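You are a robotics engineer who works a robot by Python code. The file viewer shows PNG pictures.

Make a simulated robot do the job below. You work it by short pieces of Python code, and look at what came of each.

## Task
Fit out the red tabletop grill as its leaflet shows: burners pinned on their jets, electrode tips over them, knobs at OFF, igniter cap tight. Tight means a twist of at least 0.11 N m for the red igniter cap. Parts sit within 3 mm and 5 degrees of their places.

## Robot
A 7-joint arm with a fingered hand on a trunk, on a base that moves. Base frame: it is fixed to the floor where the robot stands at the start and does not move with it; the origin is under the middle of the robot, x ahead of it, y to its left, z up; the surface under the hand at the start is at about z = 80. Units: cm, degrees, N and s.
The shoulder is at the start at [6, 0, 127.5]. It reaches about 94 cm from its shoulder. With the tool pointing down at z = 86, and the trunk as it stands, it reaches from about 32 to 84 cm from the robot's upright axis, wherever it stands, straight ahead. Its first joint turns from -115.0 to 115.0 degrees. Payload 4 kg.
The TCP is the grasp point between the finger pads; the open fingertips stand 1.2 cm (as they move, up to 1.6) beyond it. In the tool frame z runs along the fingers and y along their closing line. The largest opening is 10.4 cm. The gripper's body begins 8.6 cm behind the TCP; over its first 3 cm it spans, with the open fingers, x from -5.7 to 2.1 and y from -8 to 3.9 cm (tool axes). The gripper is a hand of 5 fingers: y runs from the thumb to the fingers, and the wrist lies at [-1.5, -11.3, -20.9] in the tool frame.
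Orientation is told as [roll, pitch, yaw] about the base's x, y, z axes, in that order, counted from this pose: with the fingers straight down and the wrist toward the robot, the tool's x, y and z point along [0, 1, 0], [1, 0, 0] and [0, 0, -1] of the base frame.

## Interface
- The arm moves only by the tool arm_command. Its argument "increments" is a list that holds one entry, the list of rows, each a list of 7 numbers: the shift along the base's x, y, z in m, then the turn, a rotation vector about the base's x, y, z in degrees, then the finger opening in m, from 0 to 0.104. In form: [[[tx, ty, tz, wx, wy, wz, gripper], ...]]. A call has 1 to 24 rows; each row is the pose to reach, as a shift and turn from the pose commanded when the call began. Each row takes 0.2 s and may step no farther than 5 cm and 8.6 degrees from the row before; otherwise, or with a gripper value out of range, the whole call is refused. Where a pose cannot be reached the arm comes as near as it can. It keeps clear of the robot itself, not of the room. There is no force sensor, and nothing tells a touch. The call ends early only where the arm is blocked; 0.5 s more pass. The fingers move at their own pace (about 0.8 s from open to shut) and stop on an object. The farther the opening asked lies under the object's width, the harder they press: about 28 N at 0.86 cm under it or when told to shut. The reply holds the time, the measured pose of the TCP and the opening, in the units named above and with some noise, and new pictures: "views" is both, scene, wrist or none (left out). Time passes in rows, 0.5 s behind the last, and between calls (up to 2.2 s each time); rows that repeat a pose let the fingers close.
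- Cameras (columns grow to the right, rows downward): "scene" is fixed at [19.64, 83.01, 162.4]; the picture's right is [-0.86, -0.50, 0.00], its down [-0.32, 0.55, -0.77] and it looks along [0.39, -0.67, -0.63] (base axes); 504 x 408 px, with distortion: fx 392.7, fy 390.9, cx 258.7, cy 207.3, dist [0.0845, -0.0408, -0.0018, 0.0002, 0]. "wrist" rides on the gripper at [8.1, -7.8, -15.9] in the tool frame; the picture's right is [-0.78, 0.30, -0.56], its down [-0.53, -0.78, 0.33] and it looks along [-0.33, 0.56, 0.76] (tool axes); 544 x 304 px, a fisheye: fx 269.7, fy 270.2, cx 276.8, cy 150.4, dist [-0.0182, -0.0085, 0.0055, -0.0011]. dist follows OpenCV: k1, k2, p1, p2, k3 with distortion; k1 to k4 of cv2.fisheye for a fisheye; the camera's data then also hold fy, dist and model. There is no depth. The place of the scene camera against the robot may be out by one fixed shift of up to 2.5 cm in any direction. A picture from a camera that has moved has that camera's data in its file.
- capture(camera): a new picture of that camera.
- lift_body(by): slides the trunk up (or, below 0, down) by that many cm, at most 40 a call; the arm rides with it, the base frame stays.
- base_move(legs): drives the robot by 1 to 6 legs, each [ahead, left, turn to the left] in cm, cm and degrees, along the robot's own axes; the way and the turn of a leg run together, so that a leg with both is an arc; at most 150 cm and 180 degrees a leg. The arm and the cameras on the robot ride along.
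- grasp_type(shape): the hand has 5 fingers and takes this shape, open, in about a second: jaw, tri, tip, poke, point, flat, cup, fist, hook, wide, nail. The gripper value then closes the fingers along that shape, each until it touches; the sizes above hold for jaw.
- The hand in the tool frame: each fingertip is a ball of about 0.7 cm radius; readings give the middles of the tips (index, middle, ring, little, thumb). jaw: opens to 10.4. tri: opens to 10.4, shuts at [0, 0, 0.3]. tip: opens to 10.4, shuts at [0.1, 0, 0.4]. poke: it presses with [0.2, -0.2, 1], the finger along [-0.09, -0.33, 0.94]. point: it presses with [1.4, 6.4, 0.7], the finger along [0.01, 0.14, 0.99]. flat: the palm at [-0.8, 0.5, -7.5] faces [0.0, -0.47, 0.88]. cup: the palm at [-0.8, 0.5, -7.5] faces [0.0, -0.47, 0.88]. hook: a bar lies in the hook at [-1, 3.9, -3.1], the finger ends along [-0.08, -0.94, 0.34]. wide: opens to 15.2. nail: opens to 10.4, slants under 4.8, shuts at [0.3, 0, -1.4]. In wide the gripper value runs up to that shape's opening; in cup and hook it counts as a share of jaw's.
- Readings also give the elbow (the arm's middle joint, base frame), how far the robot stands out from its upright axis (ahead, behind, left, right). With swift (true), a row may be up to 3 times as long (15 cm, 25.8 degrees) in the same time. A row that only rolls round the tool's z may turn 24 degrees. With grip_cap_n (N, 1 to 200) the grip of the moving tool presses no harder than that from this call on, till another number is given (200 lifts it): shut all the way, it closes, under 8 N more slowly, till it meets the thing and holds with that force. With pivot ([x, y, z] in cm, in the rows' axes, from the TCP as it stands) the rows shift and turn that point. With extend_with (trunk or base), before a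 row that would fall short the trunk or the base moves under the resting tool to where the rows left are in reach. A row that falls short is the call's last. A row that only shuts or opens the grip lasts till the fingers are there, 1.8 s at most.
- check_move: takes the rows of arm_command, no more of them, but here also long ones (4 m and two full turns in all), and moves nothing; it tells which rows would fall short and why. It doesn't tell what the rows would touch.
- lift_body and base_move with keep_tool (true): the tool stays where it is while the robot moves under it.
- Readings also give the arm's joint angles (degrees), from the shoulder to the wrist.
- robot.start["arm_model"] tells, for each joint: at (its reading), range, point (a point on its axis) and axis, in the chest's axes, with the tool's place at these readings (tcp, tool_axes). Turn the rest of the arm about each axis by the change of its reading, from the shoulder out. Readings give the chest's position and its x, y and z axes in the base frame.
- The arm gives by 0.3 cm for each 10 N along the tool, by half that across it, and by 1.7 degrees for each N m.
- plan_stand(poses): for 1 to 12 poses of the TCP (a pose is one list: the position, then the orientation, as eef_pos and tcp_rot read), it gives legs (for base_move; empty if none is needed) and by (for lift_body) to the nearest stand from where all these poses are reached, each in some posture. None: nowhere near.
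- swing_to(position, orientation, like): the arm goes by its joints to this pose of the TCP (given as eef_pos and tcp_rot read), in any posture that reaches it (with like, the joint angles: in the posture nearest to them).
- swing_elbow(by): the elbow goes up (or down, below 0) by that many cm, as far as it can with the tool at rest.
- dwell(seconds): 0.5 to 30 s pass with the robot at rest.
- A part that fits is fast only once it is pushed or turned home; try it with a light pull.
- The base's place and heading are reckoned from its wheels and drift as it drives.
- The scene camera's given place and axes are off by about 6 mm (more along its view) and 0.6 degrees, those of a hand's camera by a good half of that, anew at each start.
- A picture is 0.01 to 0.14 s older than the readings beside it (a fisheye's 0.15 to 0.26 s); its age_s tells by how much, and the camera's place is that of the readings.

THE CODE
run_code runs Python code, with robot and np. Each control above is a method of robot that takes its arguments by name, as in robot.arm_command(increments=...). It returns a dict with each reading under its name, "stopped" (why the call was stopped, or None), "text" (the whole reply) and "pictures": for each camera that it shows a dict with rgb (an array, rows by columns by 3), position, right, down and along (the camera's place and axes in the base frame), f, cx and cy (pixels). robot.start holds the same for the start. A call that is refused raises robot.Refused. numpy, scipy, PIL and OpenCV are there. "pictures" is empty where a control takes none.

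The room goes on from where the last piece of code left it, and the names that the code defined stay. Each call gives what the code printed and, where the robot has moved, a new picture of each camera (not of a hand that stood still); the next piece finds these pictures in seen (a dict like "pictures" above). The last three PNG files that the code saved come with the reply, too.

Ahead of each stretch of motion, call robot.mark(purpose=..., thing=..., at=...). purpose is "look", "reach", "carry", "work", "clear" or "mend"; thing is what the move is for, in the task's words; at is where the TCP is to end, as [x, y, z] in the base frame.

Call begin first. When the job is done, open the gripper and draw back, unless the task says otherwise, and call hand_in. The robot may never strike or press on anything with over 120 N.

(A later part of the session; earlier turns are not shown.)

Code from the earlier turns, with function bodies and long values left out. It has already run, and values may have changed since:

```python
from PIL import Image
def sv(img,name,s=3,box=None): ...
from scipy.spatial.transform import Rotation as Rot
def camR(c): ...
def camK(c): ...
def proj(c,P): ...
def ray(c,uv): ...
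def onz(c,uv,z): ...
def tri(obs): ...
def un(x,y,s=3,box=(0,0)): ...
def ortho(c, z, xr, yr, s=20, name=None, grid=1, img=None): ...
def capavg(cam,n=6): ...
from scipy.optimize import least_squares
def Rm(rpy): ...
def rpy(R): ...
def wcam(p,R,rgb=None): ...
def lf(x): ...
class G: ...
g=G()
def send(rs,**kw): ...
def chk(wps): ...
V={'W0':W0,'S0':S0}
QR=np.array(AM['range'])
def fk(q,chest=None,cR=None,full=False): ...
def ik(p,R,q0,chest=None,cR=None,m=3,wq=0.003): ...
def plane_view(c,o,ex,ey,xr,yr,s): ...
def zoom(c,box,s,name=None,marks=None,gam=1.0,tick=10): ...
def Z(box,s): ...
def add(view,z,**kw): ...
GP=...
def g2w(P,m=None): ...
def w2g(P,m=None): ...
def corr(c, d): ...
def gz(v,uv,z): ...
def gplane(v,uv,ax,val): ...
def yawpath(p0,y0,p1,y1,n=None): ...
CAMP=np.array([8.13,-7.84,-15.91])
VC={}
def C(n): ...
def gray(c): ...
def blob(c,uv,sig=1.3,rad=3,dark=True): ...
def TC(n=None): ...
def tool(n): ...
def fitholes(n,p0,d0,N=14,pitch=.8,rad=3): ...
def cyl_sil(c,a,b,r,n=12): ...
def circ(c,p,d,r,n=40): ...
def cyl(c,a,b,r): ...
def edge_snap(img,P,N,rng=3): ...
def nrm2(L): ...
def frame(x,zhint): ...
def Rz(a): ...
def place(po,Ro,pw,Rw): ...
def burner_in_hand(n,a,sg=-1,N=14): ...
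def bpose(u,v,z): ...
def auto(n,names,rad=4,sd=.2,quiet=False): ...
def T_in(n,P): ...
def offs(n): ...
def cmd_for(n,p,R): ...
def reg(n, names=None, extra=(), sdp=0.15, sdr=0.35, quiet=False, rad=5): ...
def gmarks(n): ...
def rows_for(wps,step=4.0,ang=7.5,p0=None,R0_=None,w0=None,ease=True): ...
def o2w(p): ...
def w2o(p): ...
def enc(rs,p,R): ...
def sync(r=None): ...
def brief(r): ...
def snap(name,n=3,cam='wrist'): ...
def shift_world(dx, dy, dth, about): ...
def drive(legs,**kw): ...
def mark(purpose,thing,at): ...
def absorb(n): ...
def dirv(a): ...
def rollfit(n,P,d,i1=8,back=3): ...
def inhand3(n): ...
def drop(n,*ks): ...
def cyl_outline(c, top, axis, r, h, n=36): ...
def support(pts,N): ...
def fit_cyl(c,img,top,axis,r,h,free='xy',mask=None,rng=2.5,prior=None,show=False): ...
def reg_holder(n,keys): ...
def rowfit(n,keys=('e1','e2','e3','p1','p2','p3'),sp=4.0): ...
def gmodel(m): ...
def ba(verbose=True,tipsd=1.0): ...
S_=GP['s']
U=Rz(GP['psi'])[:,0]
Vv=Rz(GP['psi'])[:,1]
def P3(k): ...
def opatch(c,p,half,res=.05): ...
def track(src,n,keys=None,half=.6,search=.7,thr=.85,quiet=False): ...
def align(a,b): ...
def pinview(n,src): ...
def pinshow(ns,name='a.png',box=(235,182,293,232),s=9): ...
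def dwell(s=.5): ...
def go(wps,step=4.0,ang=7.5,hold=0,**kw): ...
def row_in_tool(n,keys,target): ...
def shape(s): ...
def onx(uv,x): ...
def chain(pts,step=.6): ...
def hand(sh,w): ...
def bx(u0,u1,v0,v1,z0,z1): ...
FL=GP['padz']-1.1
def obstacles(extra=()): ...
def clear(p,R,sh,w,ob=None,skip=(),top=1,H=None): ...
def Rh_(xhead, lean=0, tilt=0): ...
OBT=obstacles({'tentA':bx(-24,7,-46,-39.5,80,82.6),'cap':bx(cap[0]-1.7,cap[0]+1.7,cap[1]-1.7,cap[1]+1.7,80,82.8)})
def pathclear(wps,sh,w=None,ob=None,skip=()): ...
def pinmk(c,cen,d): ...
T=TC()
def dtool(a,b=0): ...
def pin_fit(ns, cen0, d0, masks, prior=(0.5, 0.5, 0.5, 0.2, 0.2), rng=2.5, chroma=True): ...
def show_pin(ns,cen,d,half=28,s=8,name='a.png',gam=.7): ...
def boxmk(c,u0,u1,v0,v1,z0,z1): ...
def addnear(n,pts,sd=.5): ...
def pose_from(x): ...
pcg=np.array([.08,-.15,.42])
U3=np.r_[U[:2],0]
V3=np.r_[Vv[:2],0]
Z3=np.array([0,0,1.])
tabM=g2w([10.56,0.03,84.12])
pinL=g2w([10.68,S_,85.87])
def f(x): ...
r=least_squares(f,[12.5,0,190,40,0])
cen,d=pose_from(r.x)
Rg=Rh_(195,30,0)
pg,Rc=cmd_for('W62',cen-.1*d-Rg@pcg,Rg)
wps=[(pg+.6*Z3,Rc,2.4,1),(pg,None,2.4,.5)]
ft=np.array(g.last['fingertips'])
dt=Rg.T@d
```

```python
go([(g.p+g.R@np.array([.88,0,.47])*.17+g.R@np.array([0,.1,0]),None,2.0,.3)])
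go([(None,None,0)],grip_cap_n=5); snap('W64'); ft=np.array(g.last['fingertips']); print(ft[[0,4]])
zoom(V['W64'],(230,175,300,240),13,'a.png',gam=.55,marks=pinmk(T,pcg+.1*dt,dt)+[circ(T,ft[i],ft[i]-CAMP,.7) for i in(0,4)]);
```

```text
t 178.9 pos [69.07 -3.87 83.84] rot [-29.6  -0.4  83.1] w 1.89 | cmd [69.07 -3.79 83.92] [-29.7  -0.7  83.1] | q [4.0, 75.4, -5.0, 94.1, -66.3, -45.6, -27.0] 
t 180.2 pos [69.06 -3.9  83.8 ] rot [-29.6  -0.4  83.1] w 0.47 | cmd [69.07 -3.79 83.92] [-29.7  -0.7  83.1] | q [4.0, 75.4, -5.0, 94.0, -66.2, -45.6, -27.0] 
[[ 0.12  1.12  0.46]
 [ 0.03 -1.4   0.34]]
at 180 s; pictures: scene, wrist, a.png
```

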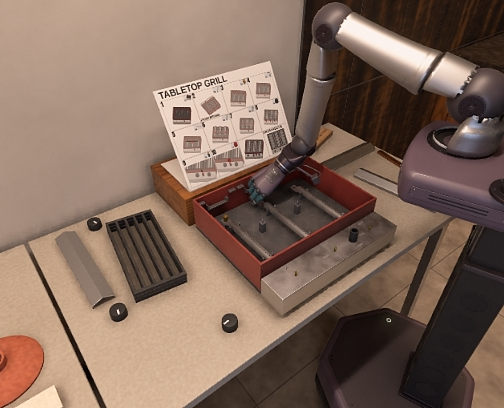

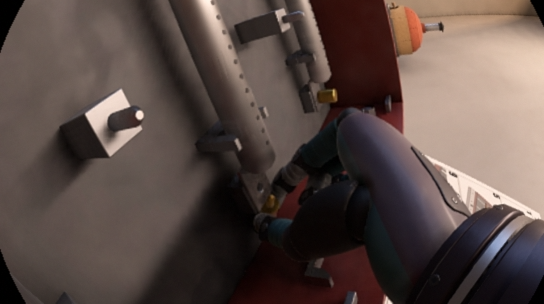

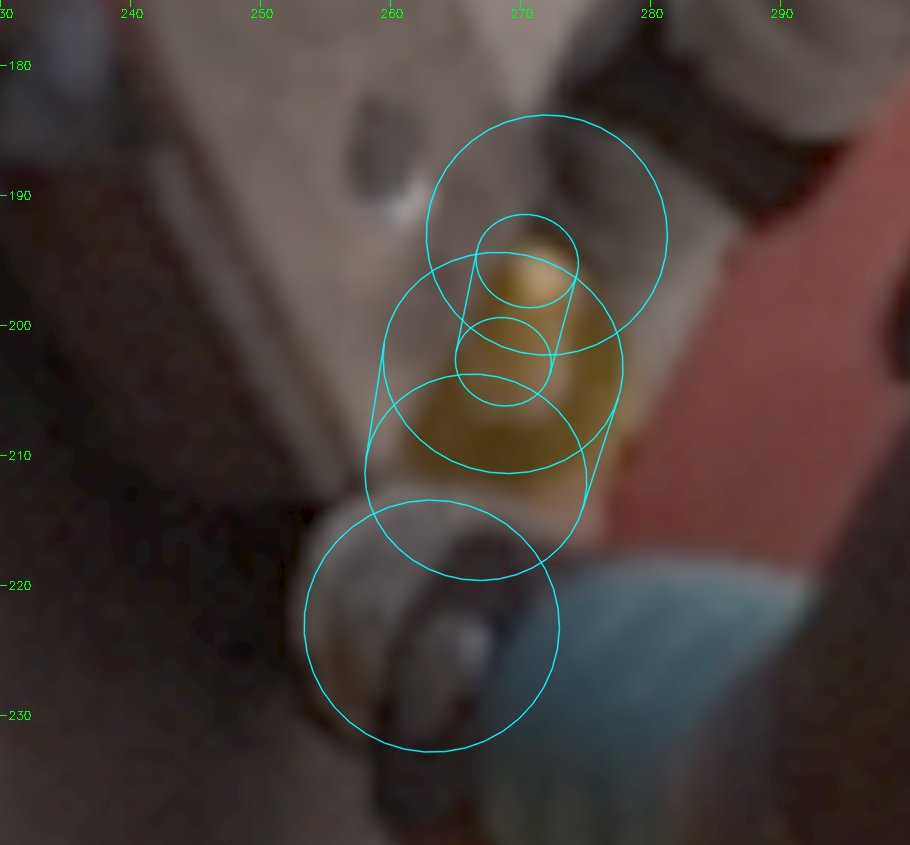

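```python
Pl=g2w([0,-33,81.2]); Rl=Rh_(180,30,0); pl=Pl-Rl@pcg
wps=[(g.p+1.5*Z3-.3*U3,None,None,.8),(g.p+6*Z3-2.5*U3,None,None,2.5),(g2w([6,-5,97]),Rh_(190,25,0),None,3.5),(g2w([2,-28,97]),Rh_(182,22,0),None),(pl+7*Z3,Rl,None),(pl+1*Z3,None,None,2.5)]
o=pathclear(wps,'tip',1.2); print([float(round(a[0][0],1)) for a in o])
r=chk(wps+[(pl,None),(pl+2*Z3,Rh_(180,0,0)),(pl,Rh_(180,-44,0))])
if 'every row' in r['text'] and min(a[0][0] for a in o)>.4:
    go(wps,hold=1); snap('W65'); ft=np.array(g.last['fingertips']); print(ft[[0,4]])
    zoom(V['W65'],(230,175,300,240),13,'a.png',gam=.6,marks=pinmk(T,pcg+.1*dt,dt));
```

```text
min clear 0.21 ('index', 'padM') row 0 of 29
[0.2, 0.5, 1.3, 2.0, 3.1, 4.6, 6.6, 9.2, 9.0, 8.8, 8.9, 7.5, 6.0, 4.6, 3.7, 3.6, 3.4, 3.6, 4.5, 5.9, 5.6, 5.6, 5.6, 6.2, 7.1, 4.9, 2.6, 1.4, 1.2]
every row is in reach
fingertips at the last pose, as now bent (base frame): [[44.6, -28.6, 81.3], [48.3, -31.7, 84.7], [49.8, -32.7, 84.2], [50.9, -33.2, 83.9], [43.8, -31.0, 81.4]]
at 180 s; pictures: scene, wrist
```

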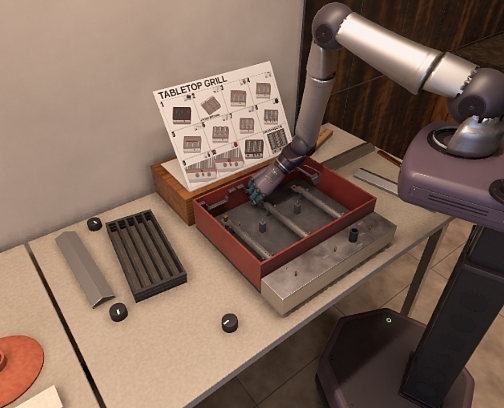

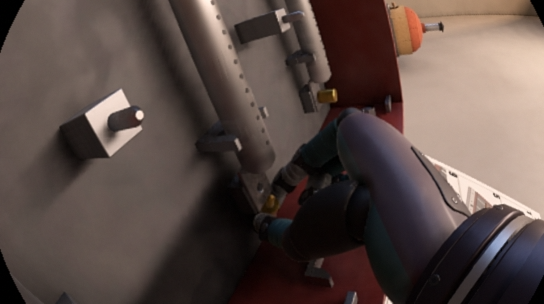

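```python
Rl=Rh_(180,38,0); pl=Pl-Rl@pcg; print(clear(pl,Rl,'tip',3,OBT,skip=('table',)))
w2=wps[:4]+[(pl+7*Z3,Rl,None),(pl+.6*Z3,None,None,2.5)]
r=robot.check_move(increments=enc([(np.array(w[0]),g.R if i<2 else (w[1] if w[1] is not None else Rl),1) for i,w in enumerate(w2)],g.p,g.R)); print(r['text'][:200])
if 'every row' in r['text']: wps=w2
else: Rl=Rh_(180,30,0); pl=Pl-Rl@pcg
go(wps,hold=1); snap('W65'); ft=np.array(g.last['fingertips']); print(ft[[0,4]])
zoom(V['W65'],(230,175,300,240),13,'a.png',gam=.6,marks=pinmk(T,pcg+.1*dt,dt));
```

```text
(np.float64(2.5275895970161217), 'thumb', 'tentA')
every row is in reach
fingertips at the last pose, as now bent (base frame): [[45.1, -28.8, 81.7], [42.0, -29.2, 86.8], [42.6, -29.8, 88.5], [43.0, -30.0, 89.6], [44.1, -31.1, 82.0]]
t 185.6 pos [ 44.51 -29.83  82.15] rot [-37.9   0.2  68.3] w 0.75 | cmd [ 44.49 -29.79  82.18] [-38.    0.   68.2] | q [48.7, 83.1, -17.6, 107.8, -77.7, -70.1, -60.6] 
[[ 0.08  1.12  0.4 ]
 [ 0.04 -1.39  0.29]]
at 186 s; pictures: scene, wrist, a.png
```

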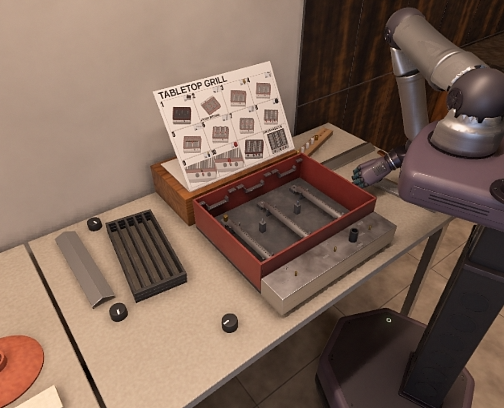

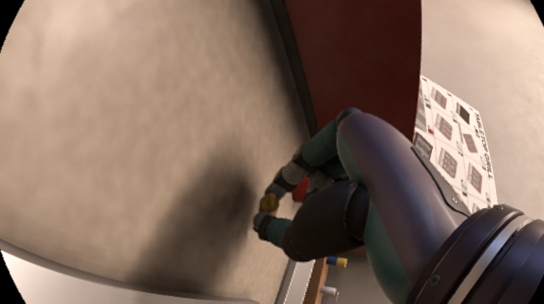

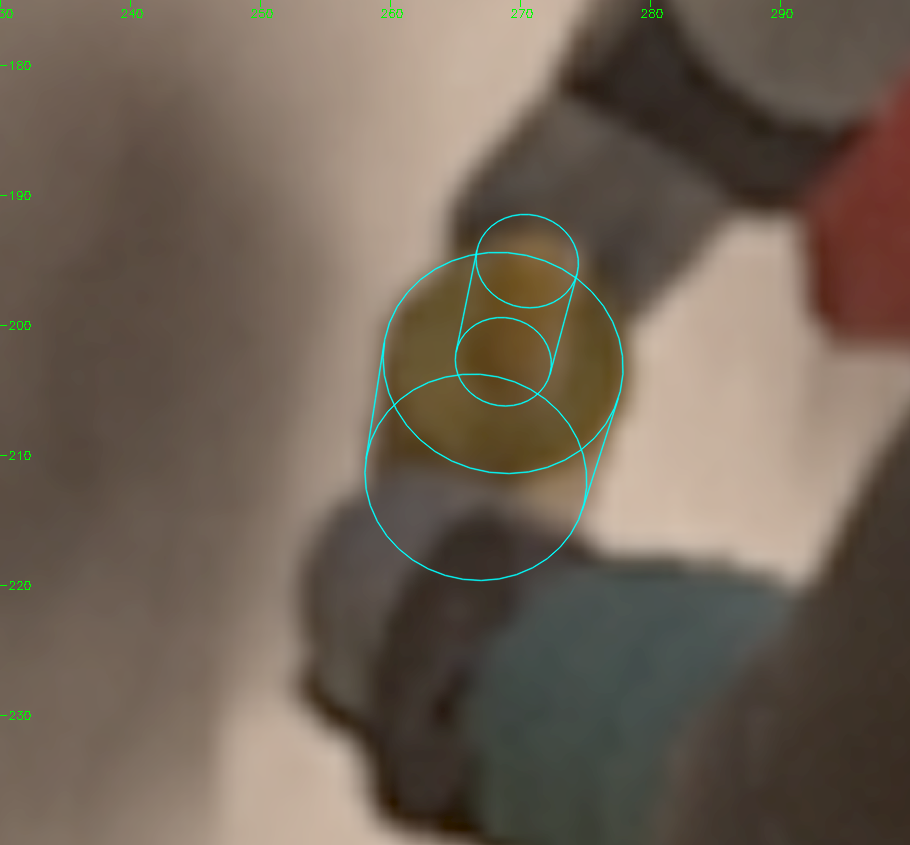

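```python
go([(pl-.05*Z3,None,None,.4)]); go([(None,None,1.6)]); snap('W66'); ft=np.array(g.last['fingertips']); print(ft[[0,4]])
p,R=tool('W66'); cen=p+R@(pcg)-.15*U3; cen[2]=80.9; d=-U3
show_pin(['W66'],cen,d,half=35,s=12)
```

```text
t 186.6 pos [ 44.59 -29.79  81.47] rot [-37.9   0.2  68.3] w 0.75 | cmd [ 44.49 -29.79  81.53] [-38.    0.   68.2] | q [48.8, 84.1, -17.4, 107.0, -77.4, -70.0, -60.8] 
t 188.0 pos [ 44.57 -29.8   81.47] rot [-37.9   0.2  68.3] w 1.49 | cmd [ 44.49 -29.79  81.53] [-38.    0.   68.2] | q [48.8, 84.1, -17.4, 107.0, -77.4, -70.0, -60.8] 
[[ 0.03  1.51  0.44]
 [ 0.03 -1.64  0.26]]
at 188 s; pictures: scene, wrist, a.png
```

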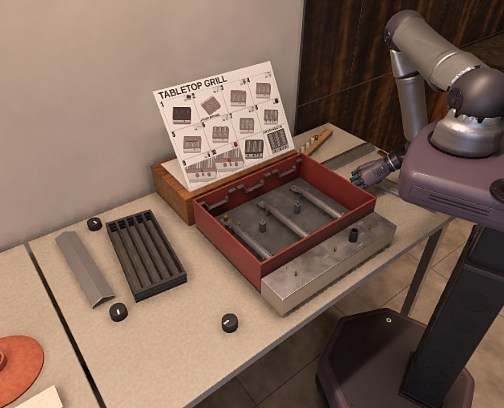

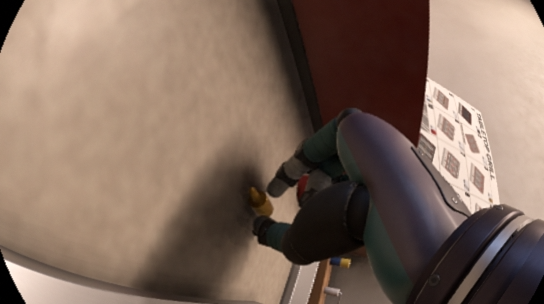

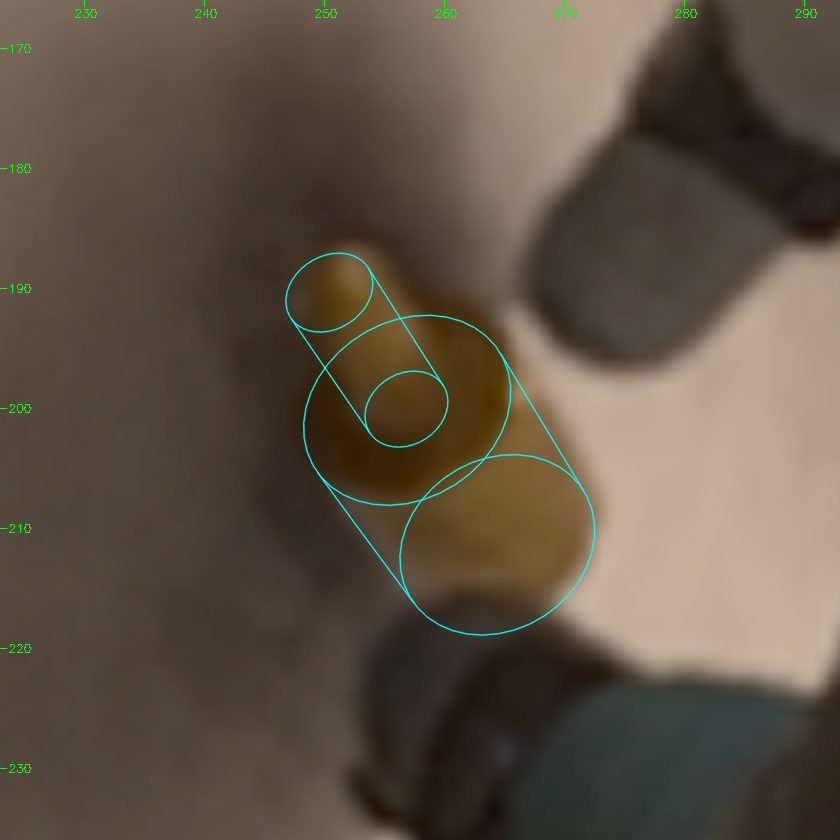

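```python
cen[2]=80.95
Rg=Rh_(180,-45,0); pcg=np.array([.1,-.12,.4])
wps=[(cen+1.0*Z3-Rl@pcg,None,2.8,1)]+[(cen+1.0*Z3-Rh_(180,l,0)@pcg,Rh_(180,l,0),None) for l in(16,-6,-28)]+[(cen+.8*Z3-Rg@pcg,Rg,2.6)]
pathclear(wps,'tip'); r=chk(wps)
if 'every row' in r['text']:
    go(wps,hold=1); snap('W67'); show_pin(['W67'],cen,d,half=35,s=12); print(np.array(g.last['fingertips'])[[0,4]])
```

```text
min clear 0.76 ('index', 'table') row 24 of 25
every row is in reach
fingertips at the last pose, as now bent (base frame): [[45.0, -28.4, 81.8], [48.4, -31.9, 84.9], [50.0, -32.6, 84.3], [50.9, -33.3, 83.9], [44.0, -31.3, 81.8]]
t 191.3 pos [ 44.78 -30.01  81.98] rot [45.  -0.1 68.5] w 2.44 | cmd [ 44.79 -29.91  81.96] [45.   0.  68.2] | q [27.7, 99.7, -35.1, 55.4, -124.5, -96.1, 54.9] 
[[-0.05  2.    0.41]
 [ 0.05 -2.11  0.25]]
at 191 s; pictures: scene, wrist, a.png
```

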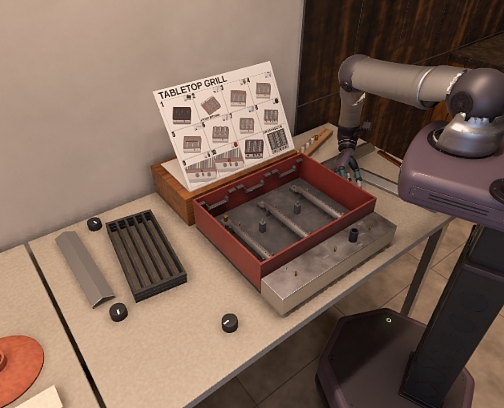

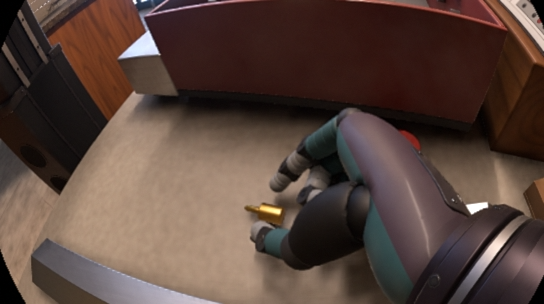

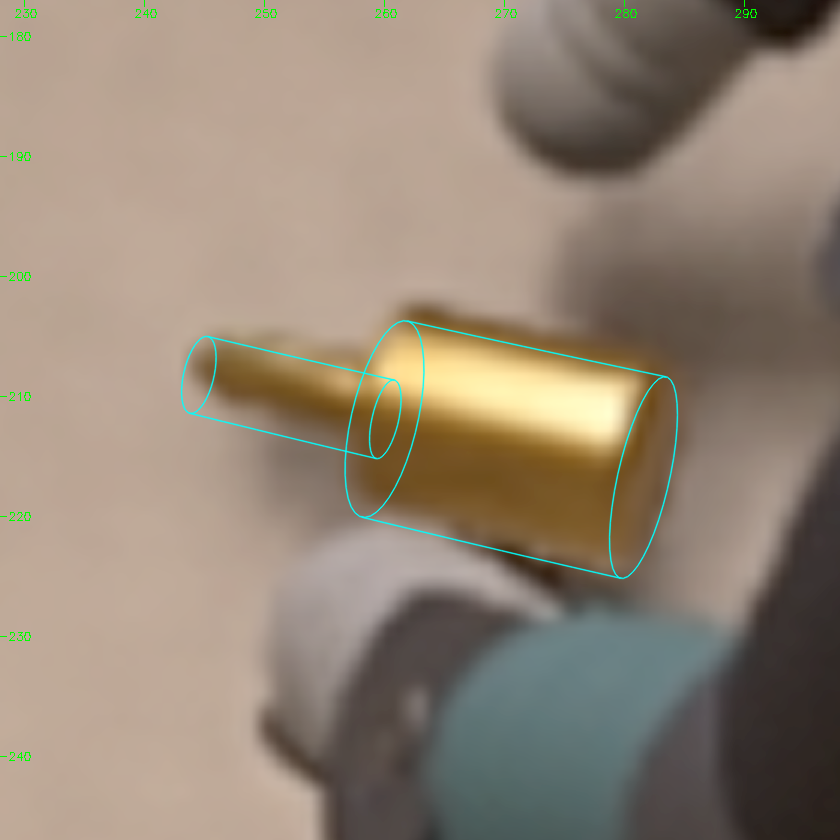

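```python
c=C('W67'); cen=onz(c,(270.9,213.2),80.95); print(cen)
pg,Rc=cmd_for('W67',cen+.05*U3-Rg@pcg,Rg); pg[2]=80.80-(Rg@pcg)[2]; print(pg)
go([(pg,None,2.0,.5)],hold=1); snap('W68'); ft=np.array(g.last['fingertips']); print(ft[[0,4]])
dt=Rg.T@d
zoom(V['W68'],(230,175,300,240),13,'a.png',gam=.6,marks=pinmk(T,pcg+.05*dt,dt)+[circ(T,ft[i],ft[i]-CAMP,.7) for i in(0,4)]);
```

```text
[ 44.438 -29.8    80.95 ]
[ 44.922 -29.998  81.012]
t 192.6 pos [ 44.92 -29.94  81.13] rot [45.  -0.1 68.4] w 1.96 | cmd [ 44.92 -30.    81.01] [45.   0.  68.2] | q [28.1, 101.1, -34.9, 53.3, -124.2, -96.1, 55.7] 
[[ 0.1   1.66  0.41]
 [ 0.1  -1.84  0.28]]
at 193 s; pictures: scene, wrist, a.png
```

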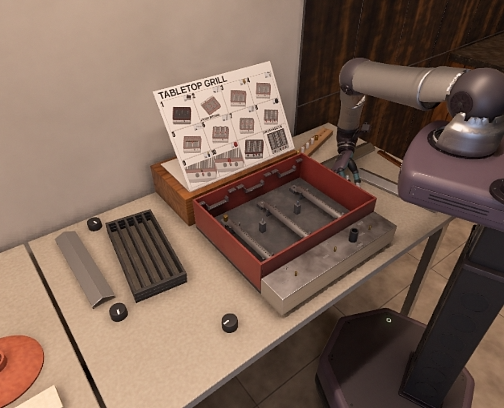

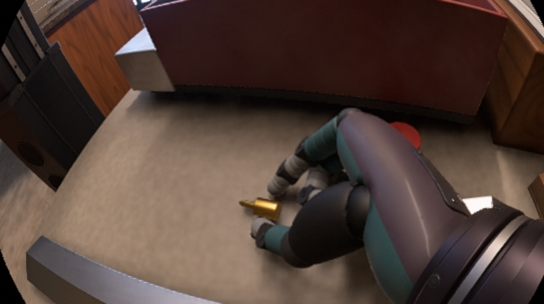

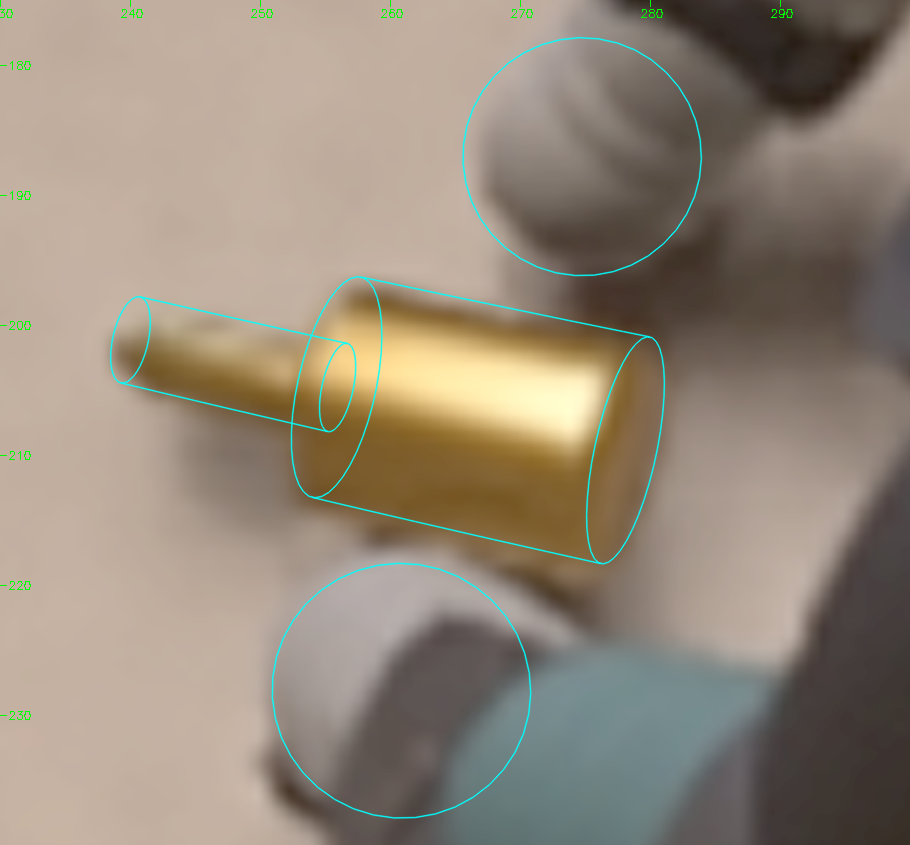

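```python
go([(g.p-.12*Z3,None,1.7,.3)]); snap('W69'); print(np.array(g.last['fingertips'])[[0,4]])
go([(None,None,0)],grip_cap_n=5); snap('W70'); print(np.array(g.last['fingertips'])[[0,4]])
go([(g.p+1.5*Z3,None,None,.6)],hold=1); snap('W71'); print(np.array(g.last['fingertips'])[[0,4]])
Image.fromarray(np.hstack([zoom(V[n],(233,180,288,230),7,gam=.7,marks=pinmk(T,pcg+.05*dt,dt)) for n in('W69','W70','W71')])).save('a.png')
```

```text
t 193.6 pos [ 44.9  -29.93  81.08] rot [45.1 -0.1 68.4] w 1.83 | cmd [ 44.92 -30.    80.89] [45.   0.  68.2] | q [28.2, 101.2, -34.9, 53.2, -124.1, -96.1, 55.7] 
[[ 0.11  1.5   0.38]
 [ 0.07 -1.52  0.22]]
t 194.5 pos [ 44.91 -30.09  81.11] rot [44.9 -0.1 68.4] w 0.65 | cmd [ 44.92 -30.    80.89] [45.   0.  68.2] | q [28.2, 101.1, -35.0, 53.1, -124.2, -96.1, 55.7] 
[[ 0.05  1.27  0.43]
 [ 0.12 -1.26  0.38]]
t 195.6 pos [ 44.91 -30.    82.28] rot [45.  -0.2 68.5] w 0.66 | cmd [ 44.92 -30.    82.39] [45.   0.  68.2] | q [27.5, 99.3, -35.3, 55.7, -124.4, -96.3, 54.8] 
[[ 0.07  1.11  0.55]
 [ 0.04 -1.3   0.24]]
at 196 s; pictures: scene, wrist, a.png
```

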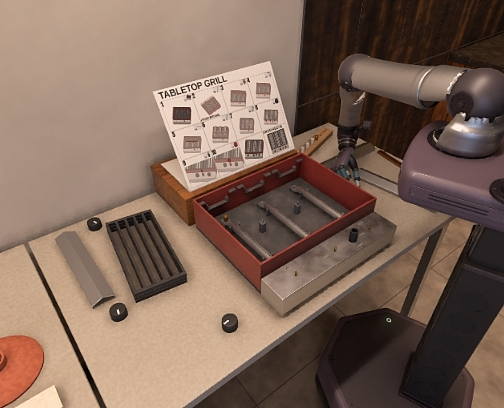

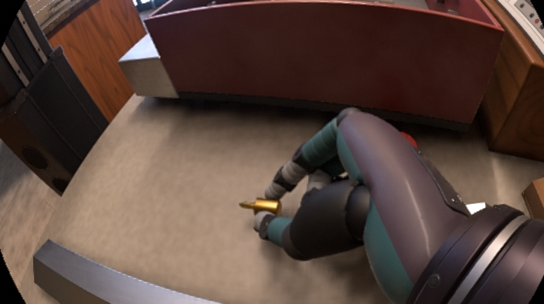

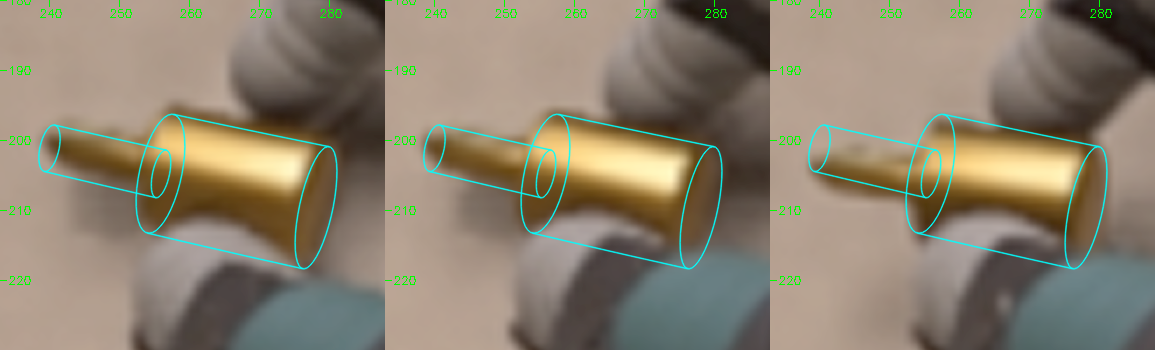

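```python
ims=[]
for n,box in(('W62',(45,115,130,190)),('W59',(78,135,198,210))):
    ims.append(zoom(V[n],box,6,gam=.6,marks=boxmk(C(n),1.49-.8,1.49+.8,-6.98-.8,-6.98+.8,FL,86.1)))
Image.fromarray(np.hstack(ims)).save('a.png')
```

```text
at 196 s; pictures: a.png
```

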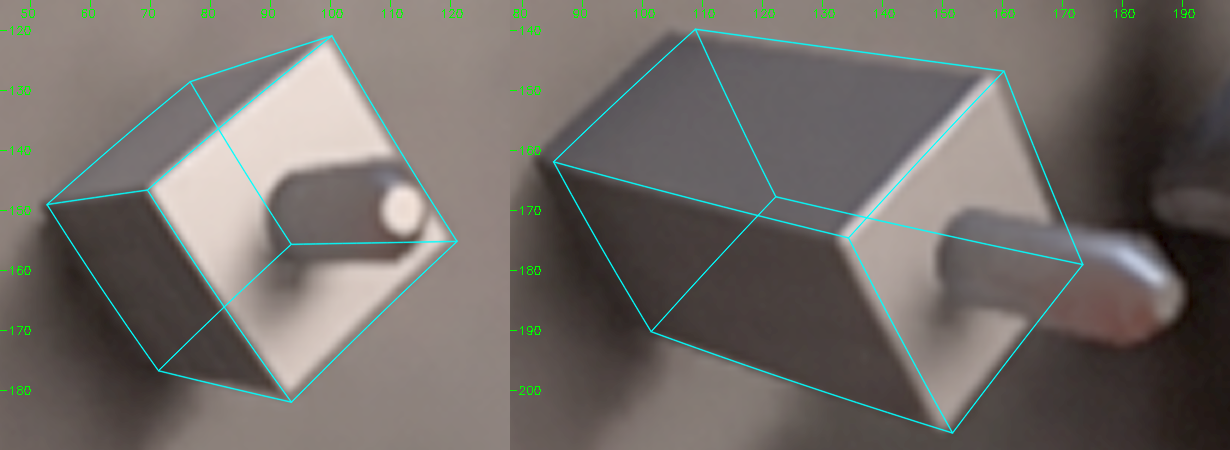

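```python
hR=g2w([10.68,-S_,84.12]); OBT['post1']=bx(.69,2.29,6.18,7.78,FL,86.1); OBT['post-1']=bx(.69,2.29,-7.78,-6.18,FL,86.1)
for xh in(170,180,190):
    print(xh,[(ln,clear(hR+.9*Z3-Rh_(xh,ln,0)@pcg,Rh_(xh,ln,0),'tip',2.6,OBT,skip=('padR',),top=1)) for ln in(5,10,15,20,25)])
LI=18; Rp=Rh_(180,LI,0); Pp=g2w([4.1,-7.2,87.45]); pp=Pp-Rp@pcg+np.array([0,-.25,-.12])
wps=[([45,-29.5,92],Rh_(180,-32,0),None,3),([50,-23,98],Rh_(180,-8,0),None),(pp+9*Z3,Rp,None),(pp+1.5*Z3,None,None,2.5),(pp,None,None,1)]
o=pathclear(wps,'tip',1.2); r=chk(wps)
if 'every row' in r['text'] and min(a[0][0] for a in o)>.4:
    go(wps,hold=1); snap('W72'); print(np.array(g.last['fingertips'])[[0,4]]); sv(V['W72']['rgb'],'b.png',2)
    zoom(V['W72'],(205,165,295,240),10,'a.png',gam=.6,marks=pinmk(T,pcg+.05*dt,dt)+boxmk(C('W72'),.69,2.29,-7.78,-6.18,FL,86.1));
```

```text
170 [(5, (np.float64(-0.307797643786036), 'little', 'back')), (10, (np.float64(0.3085241057972429), 'little', 'back')), (15, (np.float64(0.8265024432667595), 'little', 'back')), (20, (np.float64(1.0096852218837502), 'thumb', 'burnR')), (25, (np.float64(0.9035247841483792), 'thumb', 'burnR'))]
180 [(5, (np.float64(-0.05972045193024211), 'little', 'back')), (10, (np.float64(0.5898164106143199), 'little', 'back')), (15, (np.float64(1.1157853988612216), 'little', 'back')), (20, (np.float64(1.3843800238390465), 'thumb', 'burnR')), (25, (np.float64(1.284335169312791), 'thumb', 'burnR'))]
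190 [(5, (np.float64(0.3104654361236624), 'little', 'back')), (10, (np.float64(0.9723194358792366), 'little', 'back')), (15, (np.float64(1.2929698450936884), 'index', 'burnR')), (20, (np.float64(1.2817337948262408), 'index', 'burnR')), (25, (np.float64(1.2517551663976292), 'index', 'burnR'))]
min clear 1.55 ('index', 'post-1') row 24 of 25
every row is in reach
fingertips at the last pose, as now bent (base frame): [[58.5, -6.7, 87.2], [57.2, -7.7, 93.2], [58.3, -8.4, 94.3], [59.1, -8.9, 95.2], [57.7, -8.9, 87.5]]
t 200.4 pos [58.06 -7.65 87.71] rot [-18.    0.   68.3] w 0.69 | cmd [58.04 -7.7  87.74] [-18.    0.   68.2] | q [-1.4, 67.2, -16.3, 115.4, -58.2, -54.1, -18.6] 
[[ 0.15  1.15  0.38]
 [ 0.2  -1.24  0.27]]
at 200 s; pictures: scene, wrist, b.png, a.png
```

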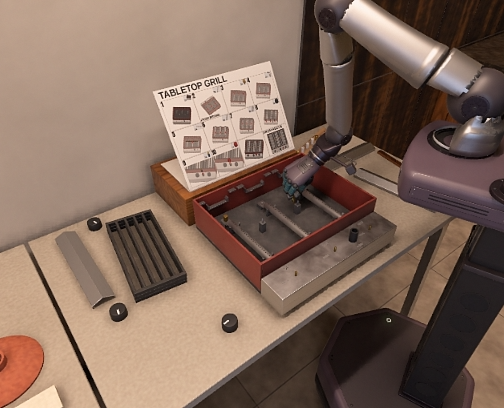

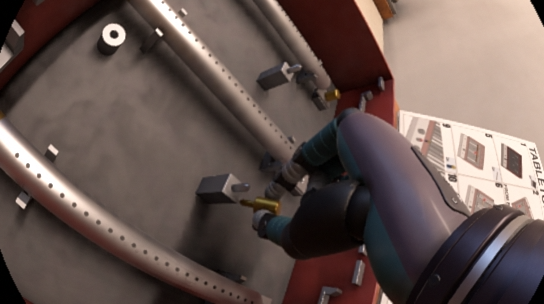

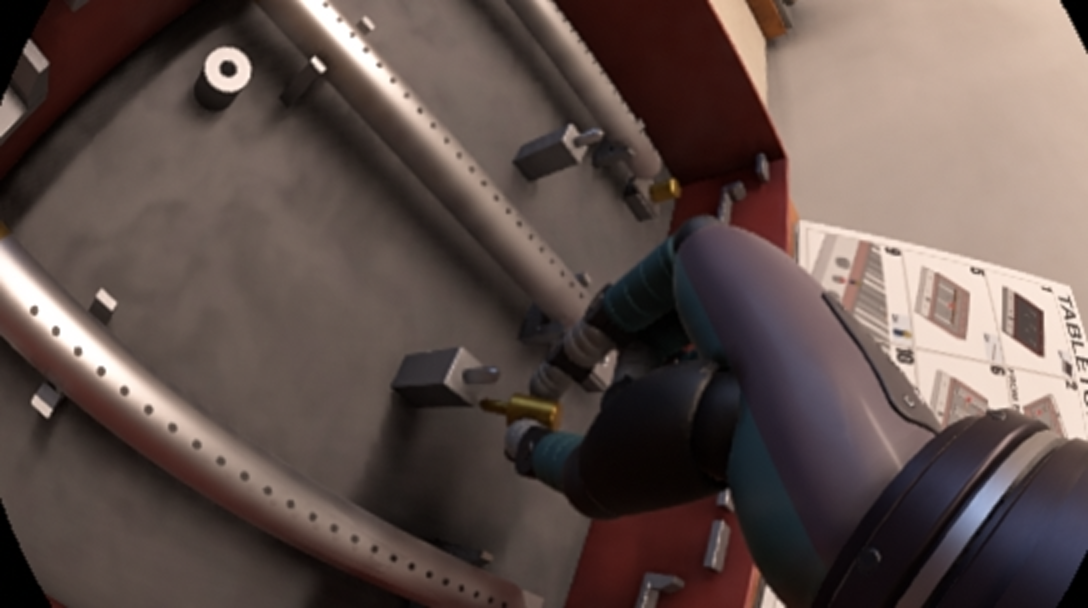

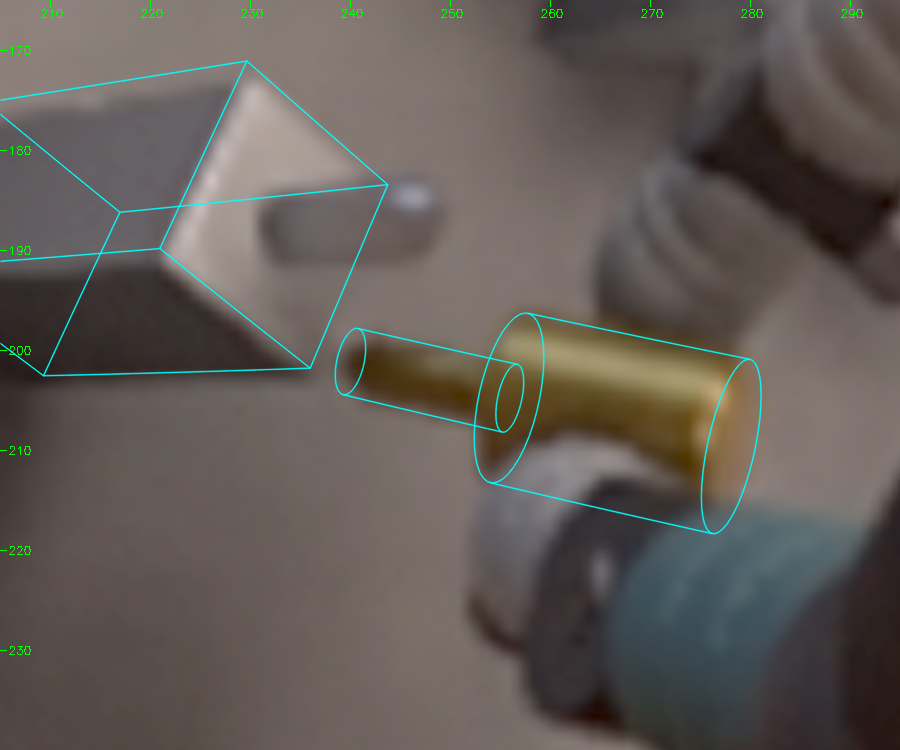

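```python
mark('mend','brass pin',g.p-1.5*U3)
go([(g.p-1.1*U3+.15*V3-.1*Z3,None,None,.25)],hold=1); snap('W73'); print(np.array(g.last['fingertips'])[[0,4]])
def dpin(a,b=-.04): a=np.radians(a); v=np.array([np.sin(a),b,np.cos(a)]); return v/np.linalg.norm(v)
Image.fromarray(np.hstack([zoom(V['W73'],(228,175,288,232),6.5,gam=.6,marks=pinmk(T,pcg+.05*dpin(a),dpin(a))+boxmk(C('W73'),.69,2.29,-7.78,-6.18,86,86.1)) for a in(45,35,25)])).save('a.png')
```

```text
t 202.1 pos [57.05 -7.16 87.57] rot [-18.   -0.1  68.5] w 0.69 | cmd [57.07 -7.15 87.64] [-18.    0.   68.2] | q [-1.9, 67.4, -16.0, 117.0, -56.4, -54.8, -20.6] 
[[ 0.15  1.15  0.38]
 [ 0.2  -1.25  0.28]]
at 202 s; pictures: scene, wrist, a.png
```

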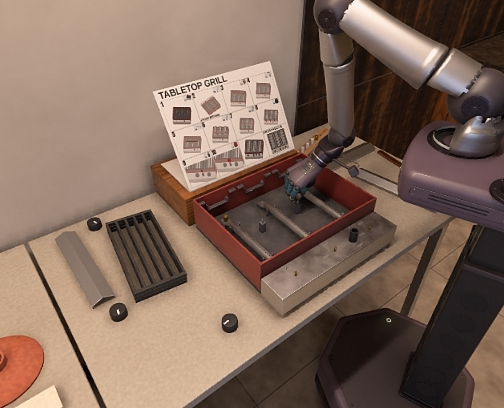

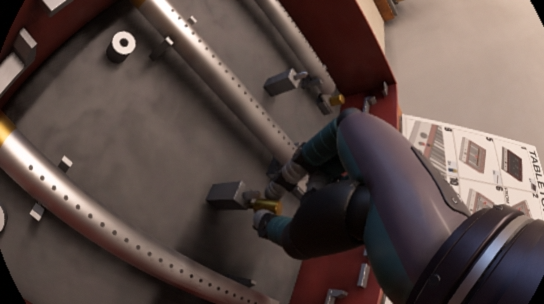

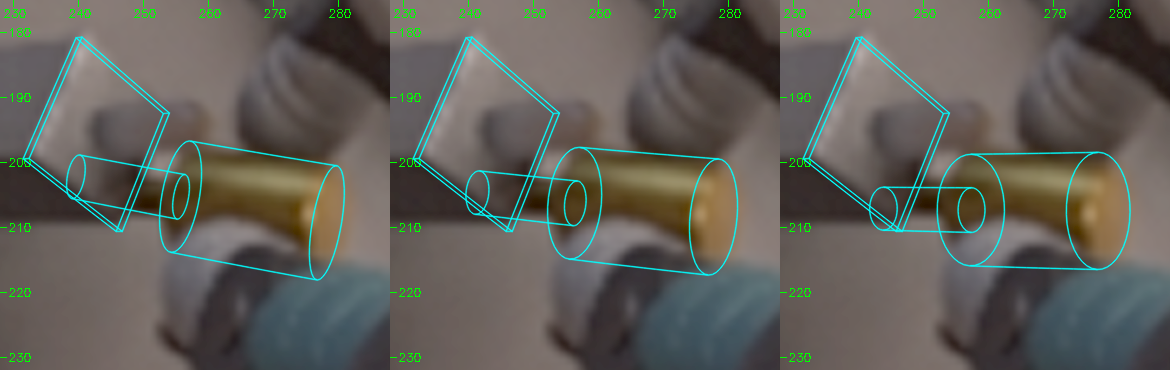

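```python
go([(g.p-.62*U3,None,None,.2)],hold=1); snap('W74'); print(np.array(g.last['fingertips'])[[0,4]])
Image.fromarray(np.hstack([zoom(V['W74'],(228,175,288,232),6.5,gam=.6,marks=pinmk(T,pcg+.05*dpin(a),dpin(a))) for a in(28,20,12)])).save('a.png')
```

```text
t 203.8 pos [56.54 -6.92 87.78] rot [-18.   -0.1  68.4] w 0.0 | cmd [56.49 -6.92 87.64] [-18.    0.   68.2] | q [-2.0, 67.3, -15.9, 117.9, -55.8, -55.2, -21.4] 
[[ 0.05  0.51  0.38]
 [-0.02 -0.48  0.38]]
at 204 s; pictures: scene, wrist, a.png
```

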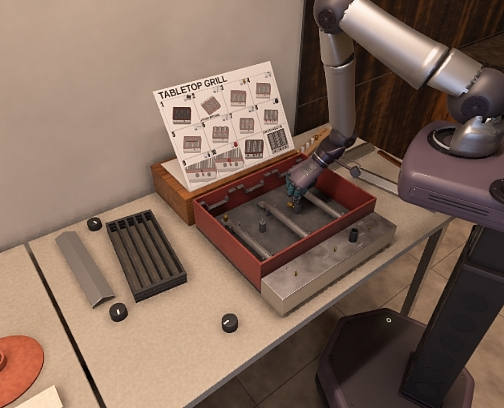

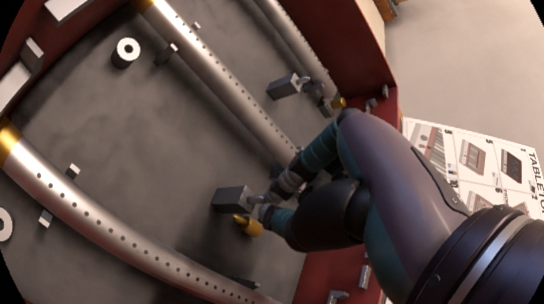

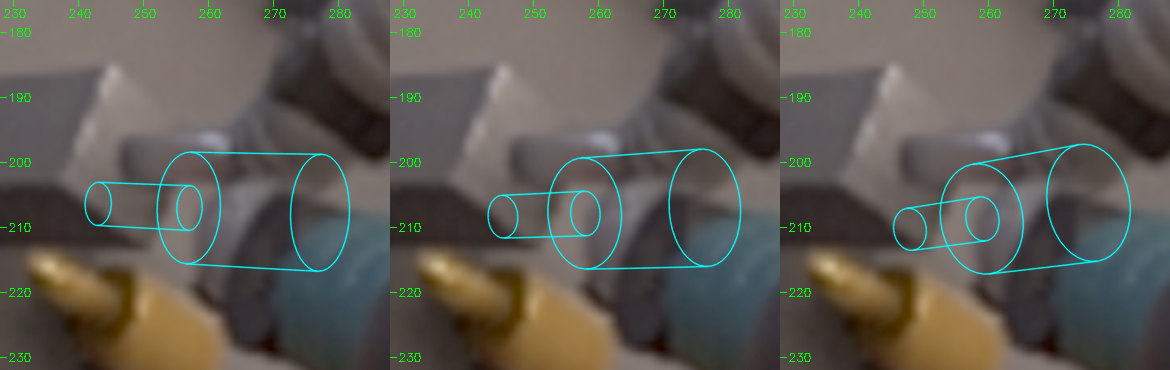

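```python
snap('W75'); 
gc=np.array([80,30,83.55]); res=[]
for n in V:
    if n[0]!='W': continue
    c=C(n); u=proj(c,gc); 
    if 0<u[0]<544 and 0<u[1]<304 and (gc-c['position'])@c['along']>0: res.append((round(np.linalg.norm(gc-c['position'])),n,u.round().tolist()))
print(sorted(res)[:14])
ns=[r[1] for r in sorted(res)[:4]]
Image.fromarray(np.vstack([np.hstack([V[n]['rgb'] for n in ns[:2]]),np.hstack([V[n]['rgb'] for n in ns[2:]])]).astype(np.uint8)).save('a.png')
```

```text
[(31, 'W19', [314.0, 106.0]), (37, 'W13', [360.0, 109.0]), (38, 'W18', [85.0, 64.0]), (43, 'W12', [224.0, 91.0]), (48, 'W58', [304.0, 8.0]), (49, 'W62', [337.0, 45.0]), (49, 'W63', [346.0, 45.0]), (49, 'W64', [347.0, 45.0]), (51, 'W15', [381.0, 63.0]), (51, 'W16', [383.0, 65.0]), (51, 'W17', [383.0, 64.0]), (51, 'W59', [311.0, 57.0]), (51, 'W60', [315.0, 57.0]), (51, 'W61', [316.0, 59.0])]
at 204 s; pictures: a.png
```

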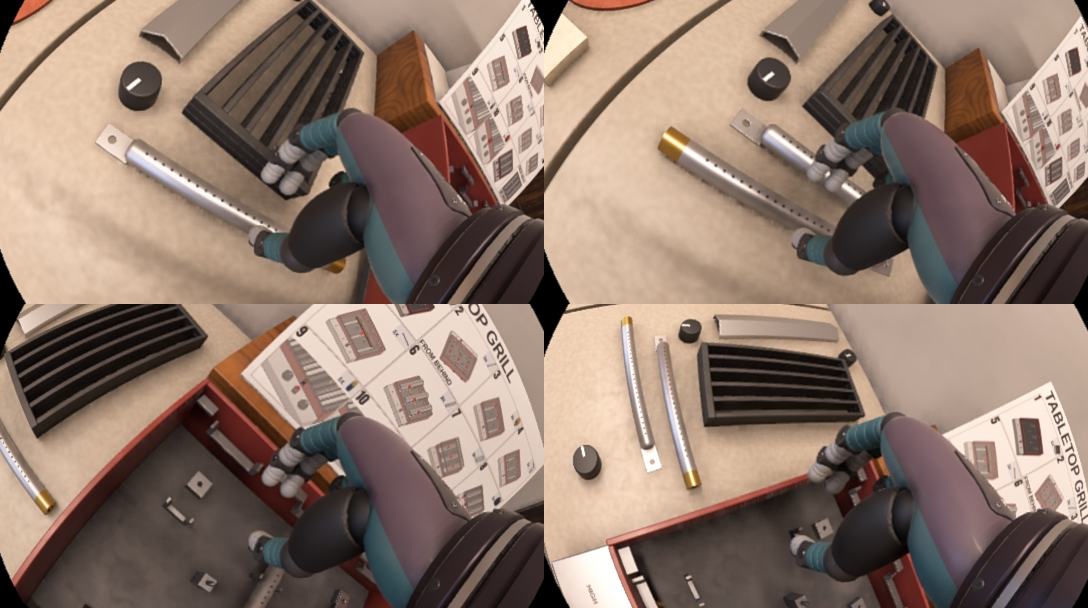

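```python
def bestq(p,R,seeds=None,chest=None):
    best=None
    for q1 in seeds or ([-30,110,-50,90,-60,-90,40],[0,80,0,100,0,-60,0],[-60,100,20,90,0,-90,0],[-50,80,-10,90,20,60,120],[0,90,60,90,60,-60,-60],[0,90,60,90,-60,60,60],[-30,90,60,90,0,60,120]):
        def f(q):
            a,A=fk(q,chest); mg=np.minimum(q-QR[:,0],QR[:,1]-q)
            return np.r_[a-p,Rot.from_matrix(A@R.T).as_rotvec()*30,.01*np.maximum(0,30-mg)]
        r=least_squares(f,q1); mg=np.minimum(r.x-QR[:,0],QR[:,1]-r.x).min()-20*np.linalg.norm(r.fun[:6])
        if best is None or mg>best[0]: best=(mg,r.x)
    return round(best[0]),best[1].round(0)
for v in(7,18):
  for xh in(-15,0,15):
    for L in(70,80):
        P=g2w([-22.8,v,88.3]); R=Rh_(xh,-L,0); p=P-R@pcg
        print(v,xh,L,bestq(p,R),clear(p,R,'tip',2.2,OBT,top=4))
```

```text
7 -15 70 (26, array([ -83.,   92.,   -7.,   70.,  -18.,   89., -115.])) [(('thumb', 'panel'), -0.06), (('index', 'panel'), 0.02)]
7 -15 80 (18, array([ -85.,   99.,  -10.,   63.,  -17.,   97., -111.])) [(('thumb', 'panel'), -0.09), (('index', 'panel'), 0.02), (('middle', 'panel'), 1.4)]
7 0 70 (27, array([-76.,  90.,   9.,  79., 136., -88.,  77.])) [(('thumb', 'panel'), -0.06), (('index', 'panel'), 0.02)]
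7 0 80 (21, array([-81.,  96.,   5.,  72., 139., -94.,  80.])) [(('thumb', 'panel'), -0.09), (('index', 'panel'), 0.02), (('middle', 'panel'), 1.46)]
7 15 70 (30, array([-79.,  90.,  11.,  88., 123., -85.,  82.])) [(('thumb', 'panel'), -0.06), (('index', 'panel'), 0.02), (('middle', 'panel'), 0.88)]
7 15 80 (26, array([-85.,  95.,   6.,  81., 128., -89.,  85.])) [(('thumb', 'panel'), -0.09), (('index', 'panel'), 0.02), (('middle', 'panel'), 0.6), (('ring', 'panel'), 1.48)]
18 -15 70 (3, array([ -96.,  116.,  -69.,   37., -142., -112.,   33.])) [(('thumb', 'panel'), -0.06), (('index', 'panel'), 0.02)]
18 -15 80 (-4, array([ -84.,  114.,  -32.,   24.,   -4.,  118., -127.])) [(('thumb', 'panel'), -0.09), (('index', 'panel'), 0.02), (('middle', 'panel'), 1.4)]
18 0 70 (15, array([-79.,  97.,   3.,  53., 139., -99.,  60.])) [(('thumb', 'panel'), -0.06), (('index', 'panel'), 0.02)]
18 0 80 (8, array([ -82.,  104.,   -1.,   44.,  140., -107.,   63.])) [(('thumb', 'panel'), -0.09), (('index', 'panel'), 0.02), (('middle', 'panel'), 1.46)]
18 15 70 (27, array([-85.,  93.,   0.,  66., 132., -88.,  62.])) [(('thumb', 'panel'), -0.06), (('index', 'panel'), 0.02), (('middle', 'panel'), 0.88), (('index', 'stemL'), 1.39)]
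18 15 80 (21, array([-88.,  99.,  -4.,  59., 134., -94.,  65.])) [(('thumb', 'panel'), -0.09), (('index', 'panel'), 0.02), (('middle', 'panel'), 0.6), (('index', 'stemL'), 1.4)]
at 204 s; pictures: none, as the robot has not moved
```

```python
for ln in(10,15,20):
    print(ln,[(xh,float(round(c[0],1)),c[1],c[2]) for xh in range(-15,211,15) for c in [clear(hR+1.3*Z3-Rh_(xh,ln,0)@pcg,Rh_(xh,ln,0),'tip',2.2,OBT,skip=('padR',))]])
c=C('W75'); cen=onz(c,(253.3,226.8),FL+.65); b=onz(c,(234.8,216),FL+.65); d=(b-cen)/np.linalg.norm(b-cen); print(w2g(cen),np.linalg.norm(b-cen),np.degrees(np.arctan2(d[1],d[0]))-GP['psi'])
show_pin(['W75'],cen,d,half=30,s=12,gam=.6)
```

```text
10 [(-15, -1.5, 'cam', 'leaflet'), (0, 0.1, 'cam', 'leaflet'), (15, 1.0, 'thumb', 'burnR'), (30, 0.3, 'index', 'tpBR1'), (45, 0.0, 'index', 'tlBR'), (60, -0.4, 'index', 'tlBR'), (75, -0.5, 'index', 'tlBR'), (90, -0.5, 'thumb', 'burnR'), (105, -0.5, 'thumb', 'burnR'), (120, -0.3, 'thumb', 'burnR'), (135, -0.0, 'thumb', 'burnR'), (150, 0.1, 'little', 'back'), (165, 0.2, 'little', 'back'), (180, 0.6, 'little', 'back'), (195, 1.0, 'little', 'glBR0'), (210, 0.5, 'index', 'burnR')]
15 [(-15, -3.2, 'cam', 'leaflet'), (0, -1.6, 'cam', 'leaflet'), (15, 0.4, 'index', 'back'), (30, 0.1, 'index', 'back'), (45, -0.1, 'index', 'tlBR'), (60, -0.5, 'index', 'tlBR'), (75, -0.6, 'index', 'tlBR'), (90, -0.5, 'thumb', 'burnR'), (105, -0.5, 'thumb', 'burnR'), (120, -0.3, 'thumb', 'burnR'), (135, -0.1, 'thumb', 'burnR'), (150, 0.4, 'thumb', 'burnR'), (165, 0.7, 'little', 'back'), (180, 1.1, 'little', 'back'), (195, 1.0, 'index', 'burnR'), (210, 0.5, 'index', 'burnR')]
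20 [(-15, -4.8, 'cam', 'leaflet'), (0, -3.3, 'cam', 'leaflet'), (15, -0.9, 'cam', 'leaflet'), (30, -0.5, 'index', 'back'), (45, -0.5, 'index', 'back'), (60, -0.6, 'index', 'tlBR'), (75, -0.7, 'index', 'tlBR'), (90, -0.6, 'index', 'tlBR'), (105, -0.5, 'thumb', 'burnR'), (120, -0.4, 'thumb', 'burnR'), (135, -0.2, 'thumb', 'burnR'), (150, 0.3, 'thumb', 'burnR'), (165, 0.8, 'thumb', 'burnR'), (180, 1.3, 'thumb', 'burnR'), (195, 1.0, 'index', 'burnR'), (210, 0.4, 'index', 'burnR')]
[ 5.438 -7.461 83.471] 2.397786151867833 184.76778466012325
at 204 s; pictures: a.png
```

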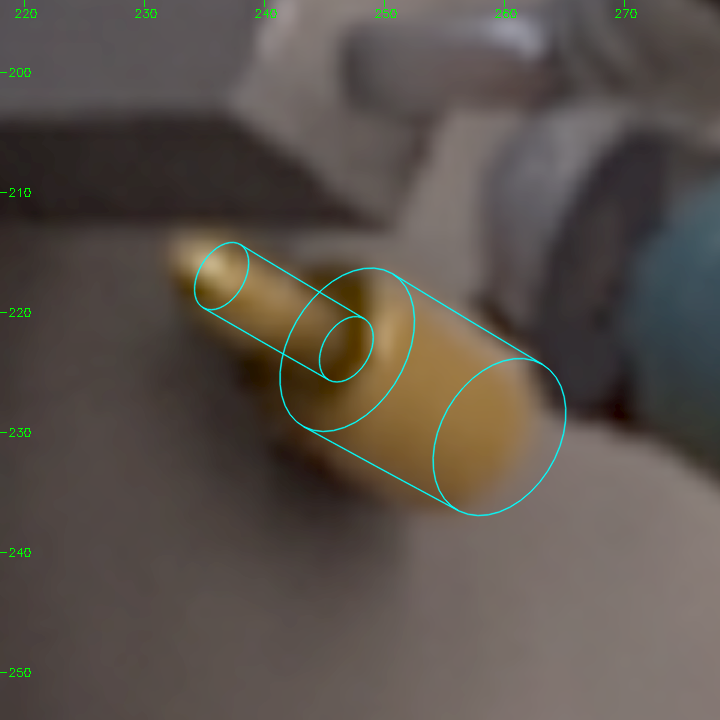

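```python
cen=onz(c,(251.8,226.0),FL+.65); print(w2g(cen))
Rg=Rh_(185,3,0); pg=cen-Rg@pcg+np.array([0,-.1,-.1])
wps=[(g.p+1.5*U3,None,1.6,1.2),(pg+2.5*Z3,Rh_(185,6,0),2.6,2),(pg+1.0*Z3,Rg,2.6,1.5)]
o=pathclear(wps,'tip'); print([float(round(a[0][0],1)) for a in o]); print(clear(pg,Rg,'tip',2.2,OBT,top=4))
mark('mend','brass pin',pg)
go(wps,hold=1); snap('W76'); show_pin(['W76'],cen,d,half=35,s=12,gam=.6)
```

```text
[ 5.236 -7.482 83.471]
min clear 0.76 ('index', 'post-1') row 0 of 9
[0.8, 1.4, 1.5, 1.7, 1.9, 1.9, 1.4, 0.9, 0.8]
[(('index', 'floor'), -0.15), (('thumb', 'floor'), -0.01), (('thumb', 'crR6'), 0.97)]
t 205.6 pos [59.01 -8.38 84.82] rot [-3.4  0.1 73.4] w 2.64 | cmd [59.08 -8.27 84.78] [-3.   0.  73.2] | q [0.9, 72.2, -17.5, 100.1, -85.6, -52.2, 10.1]
at 206 s; pictures: scene, wrist, a.png
```

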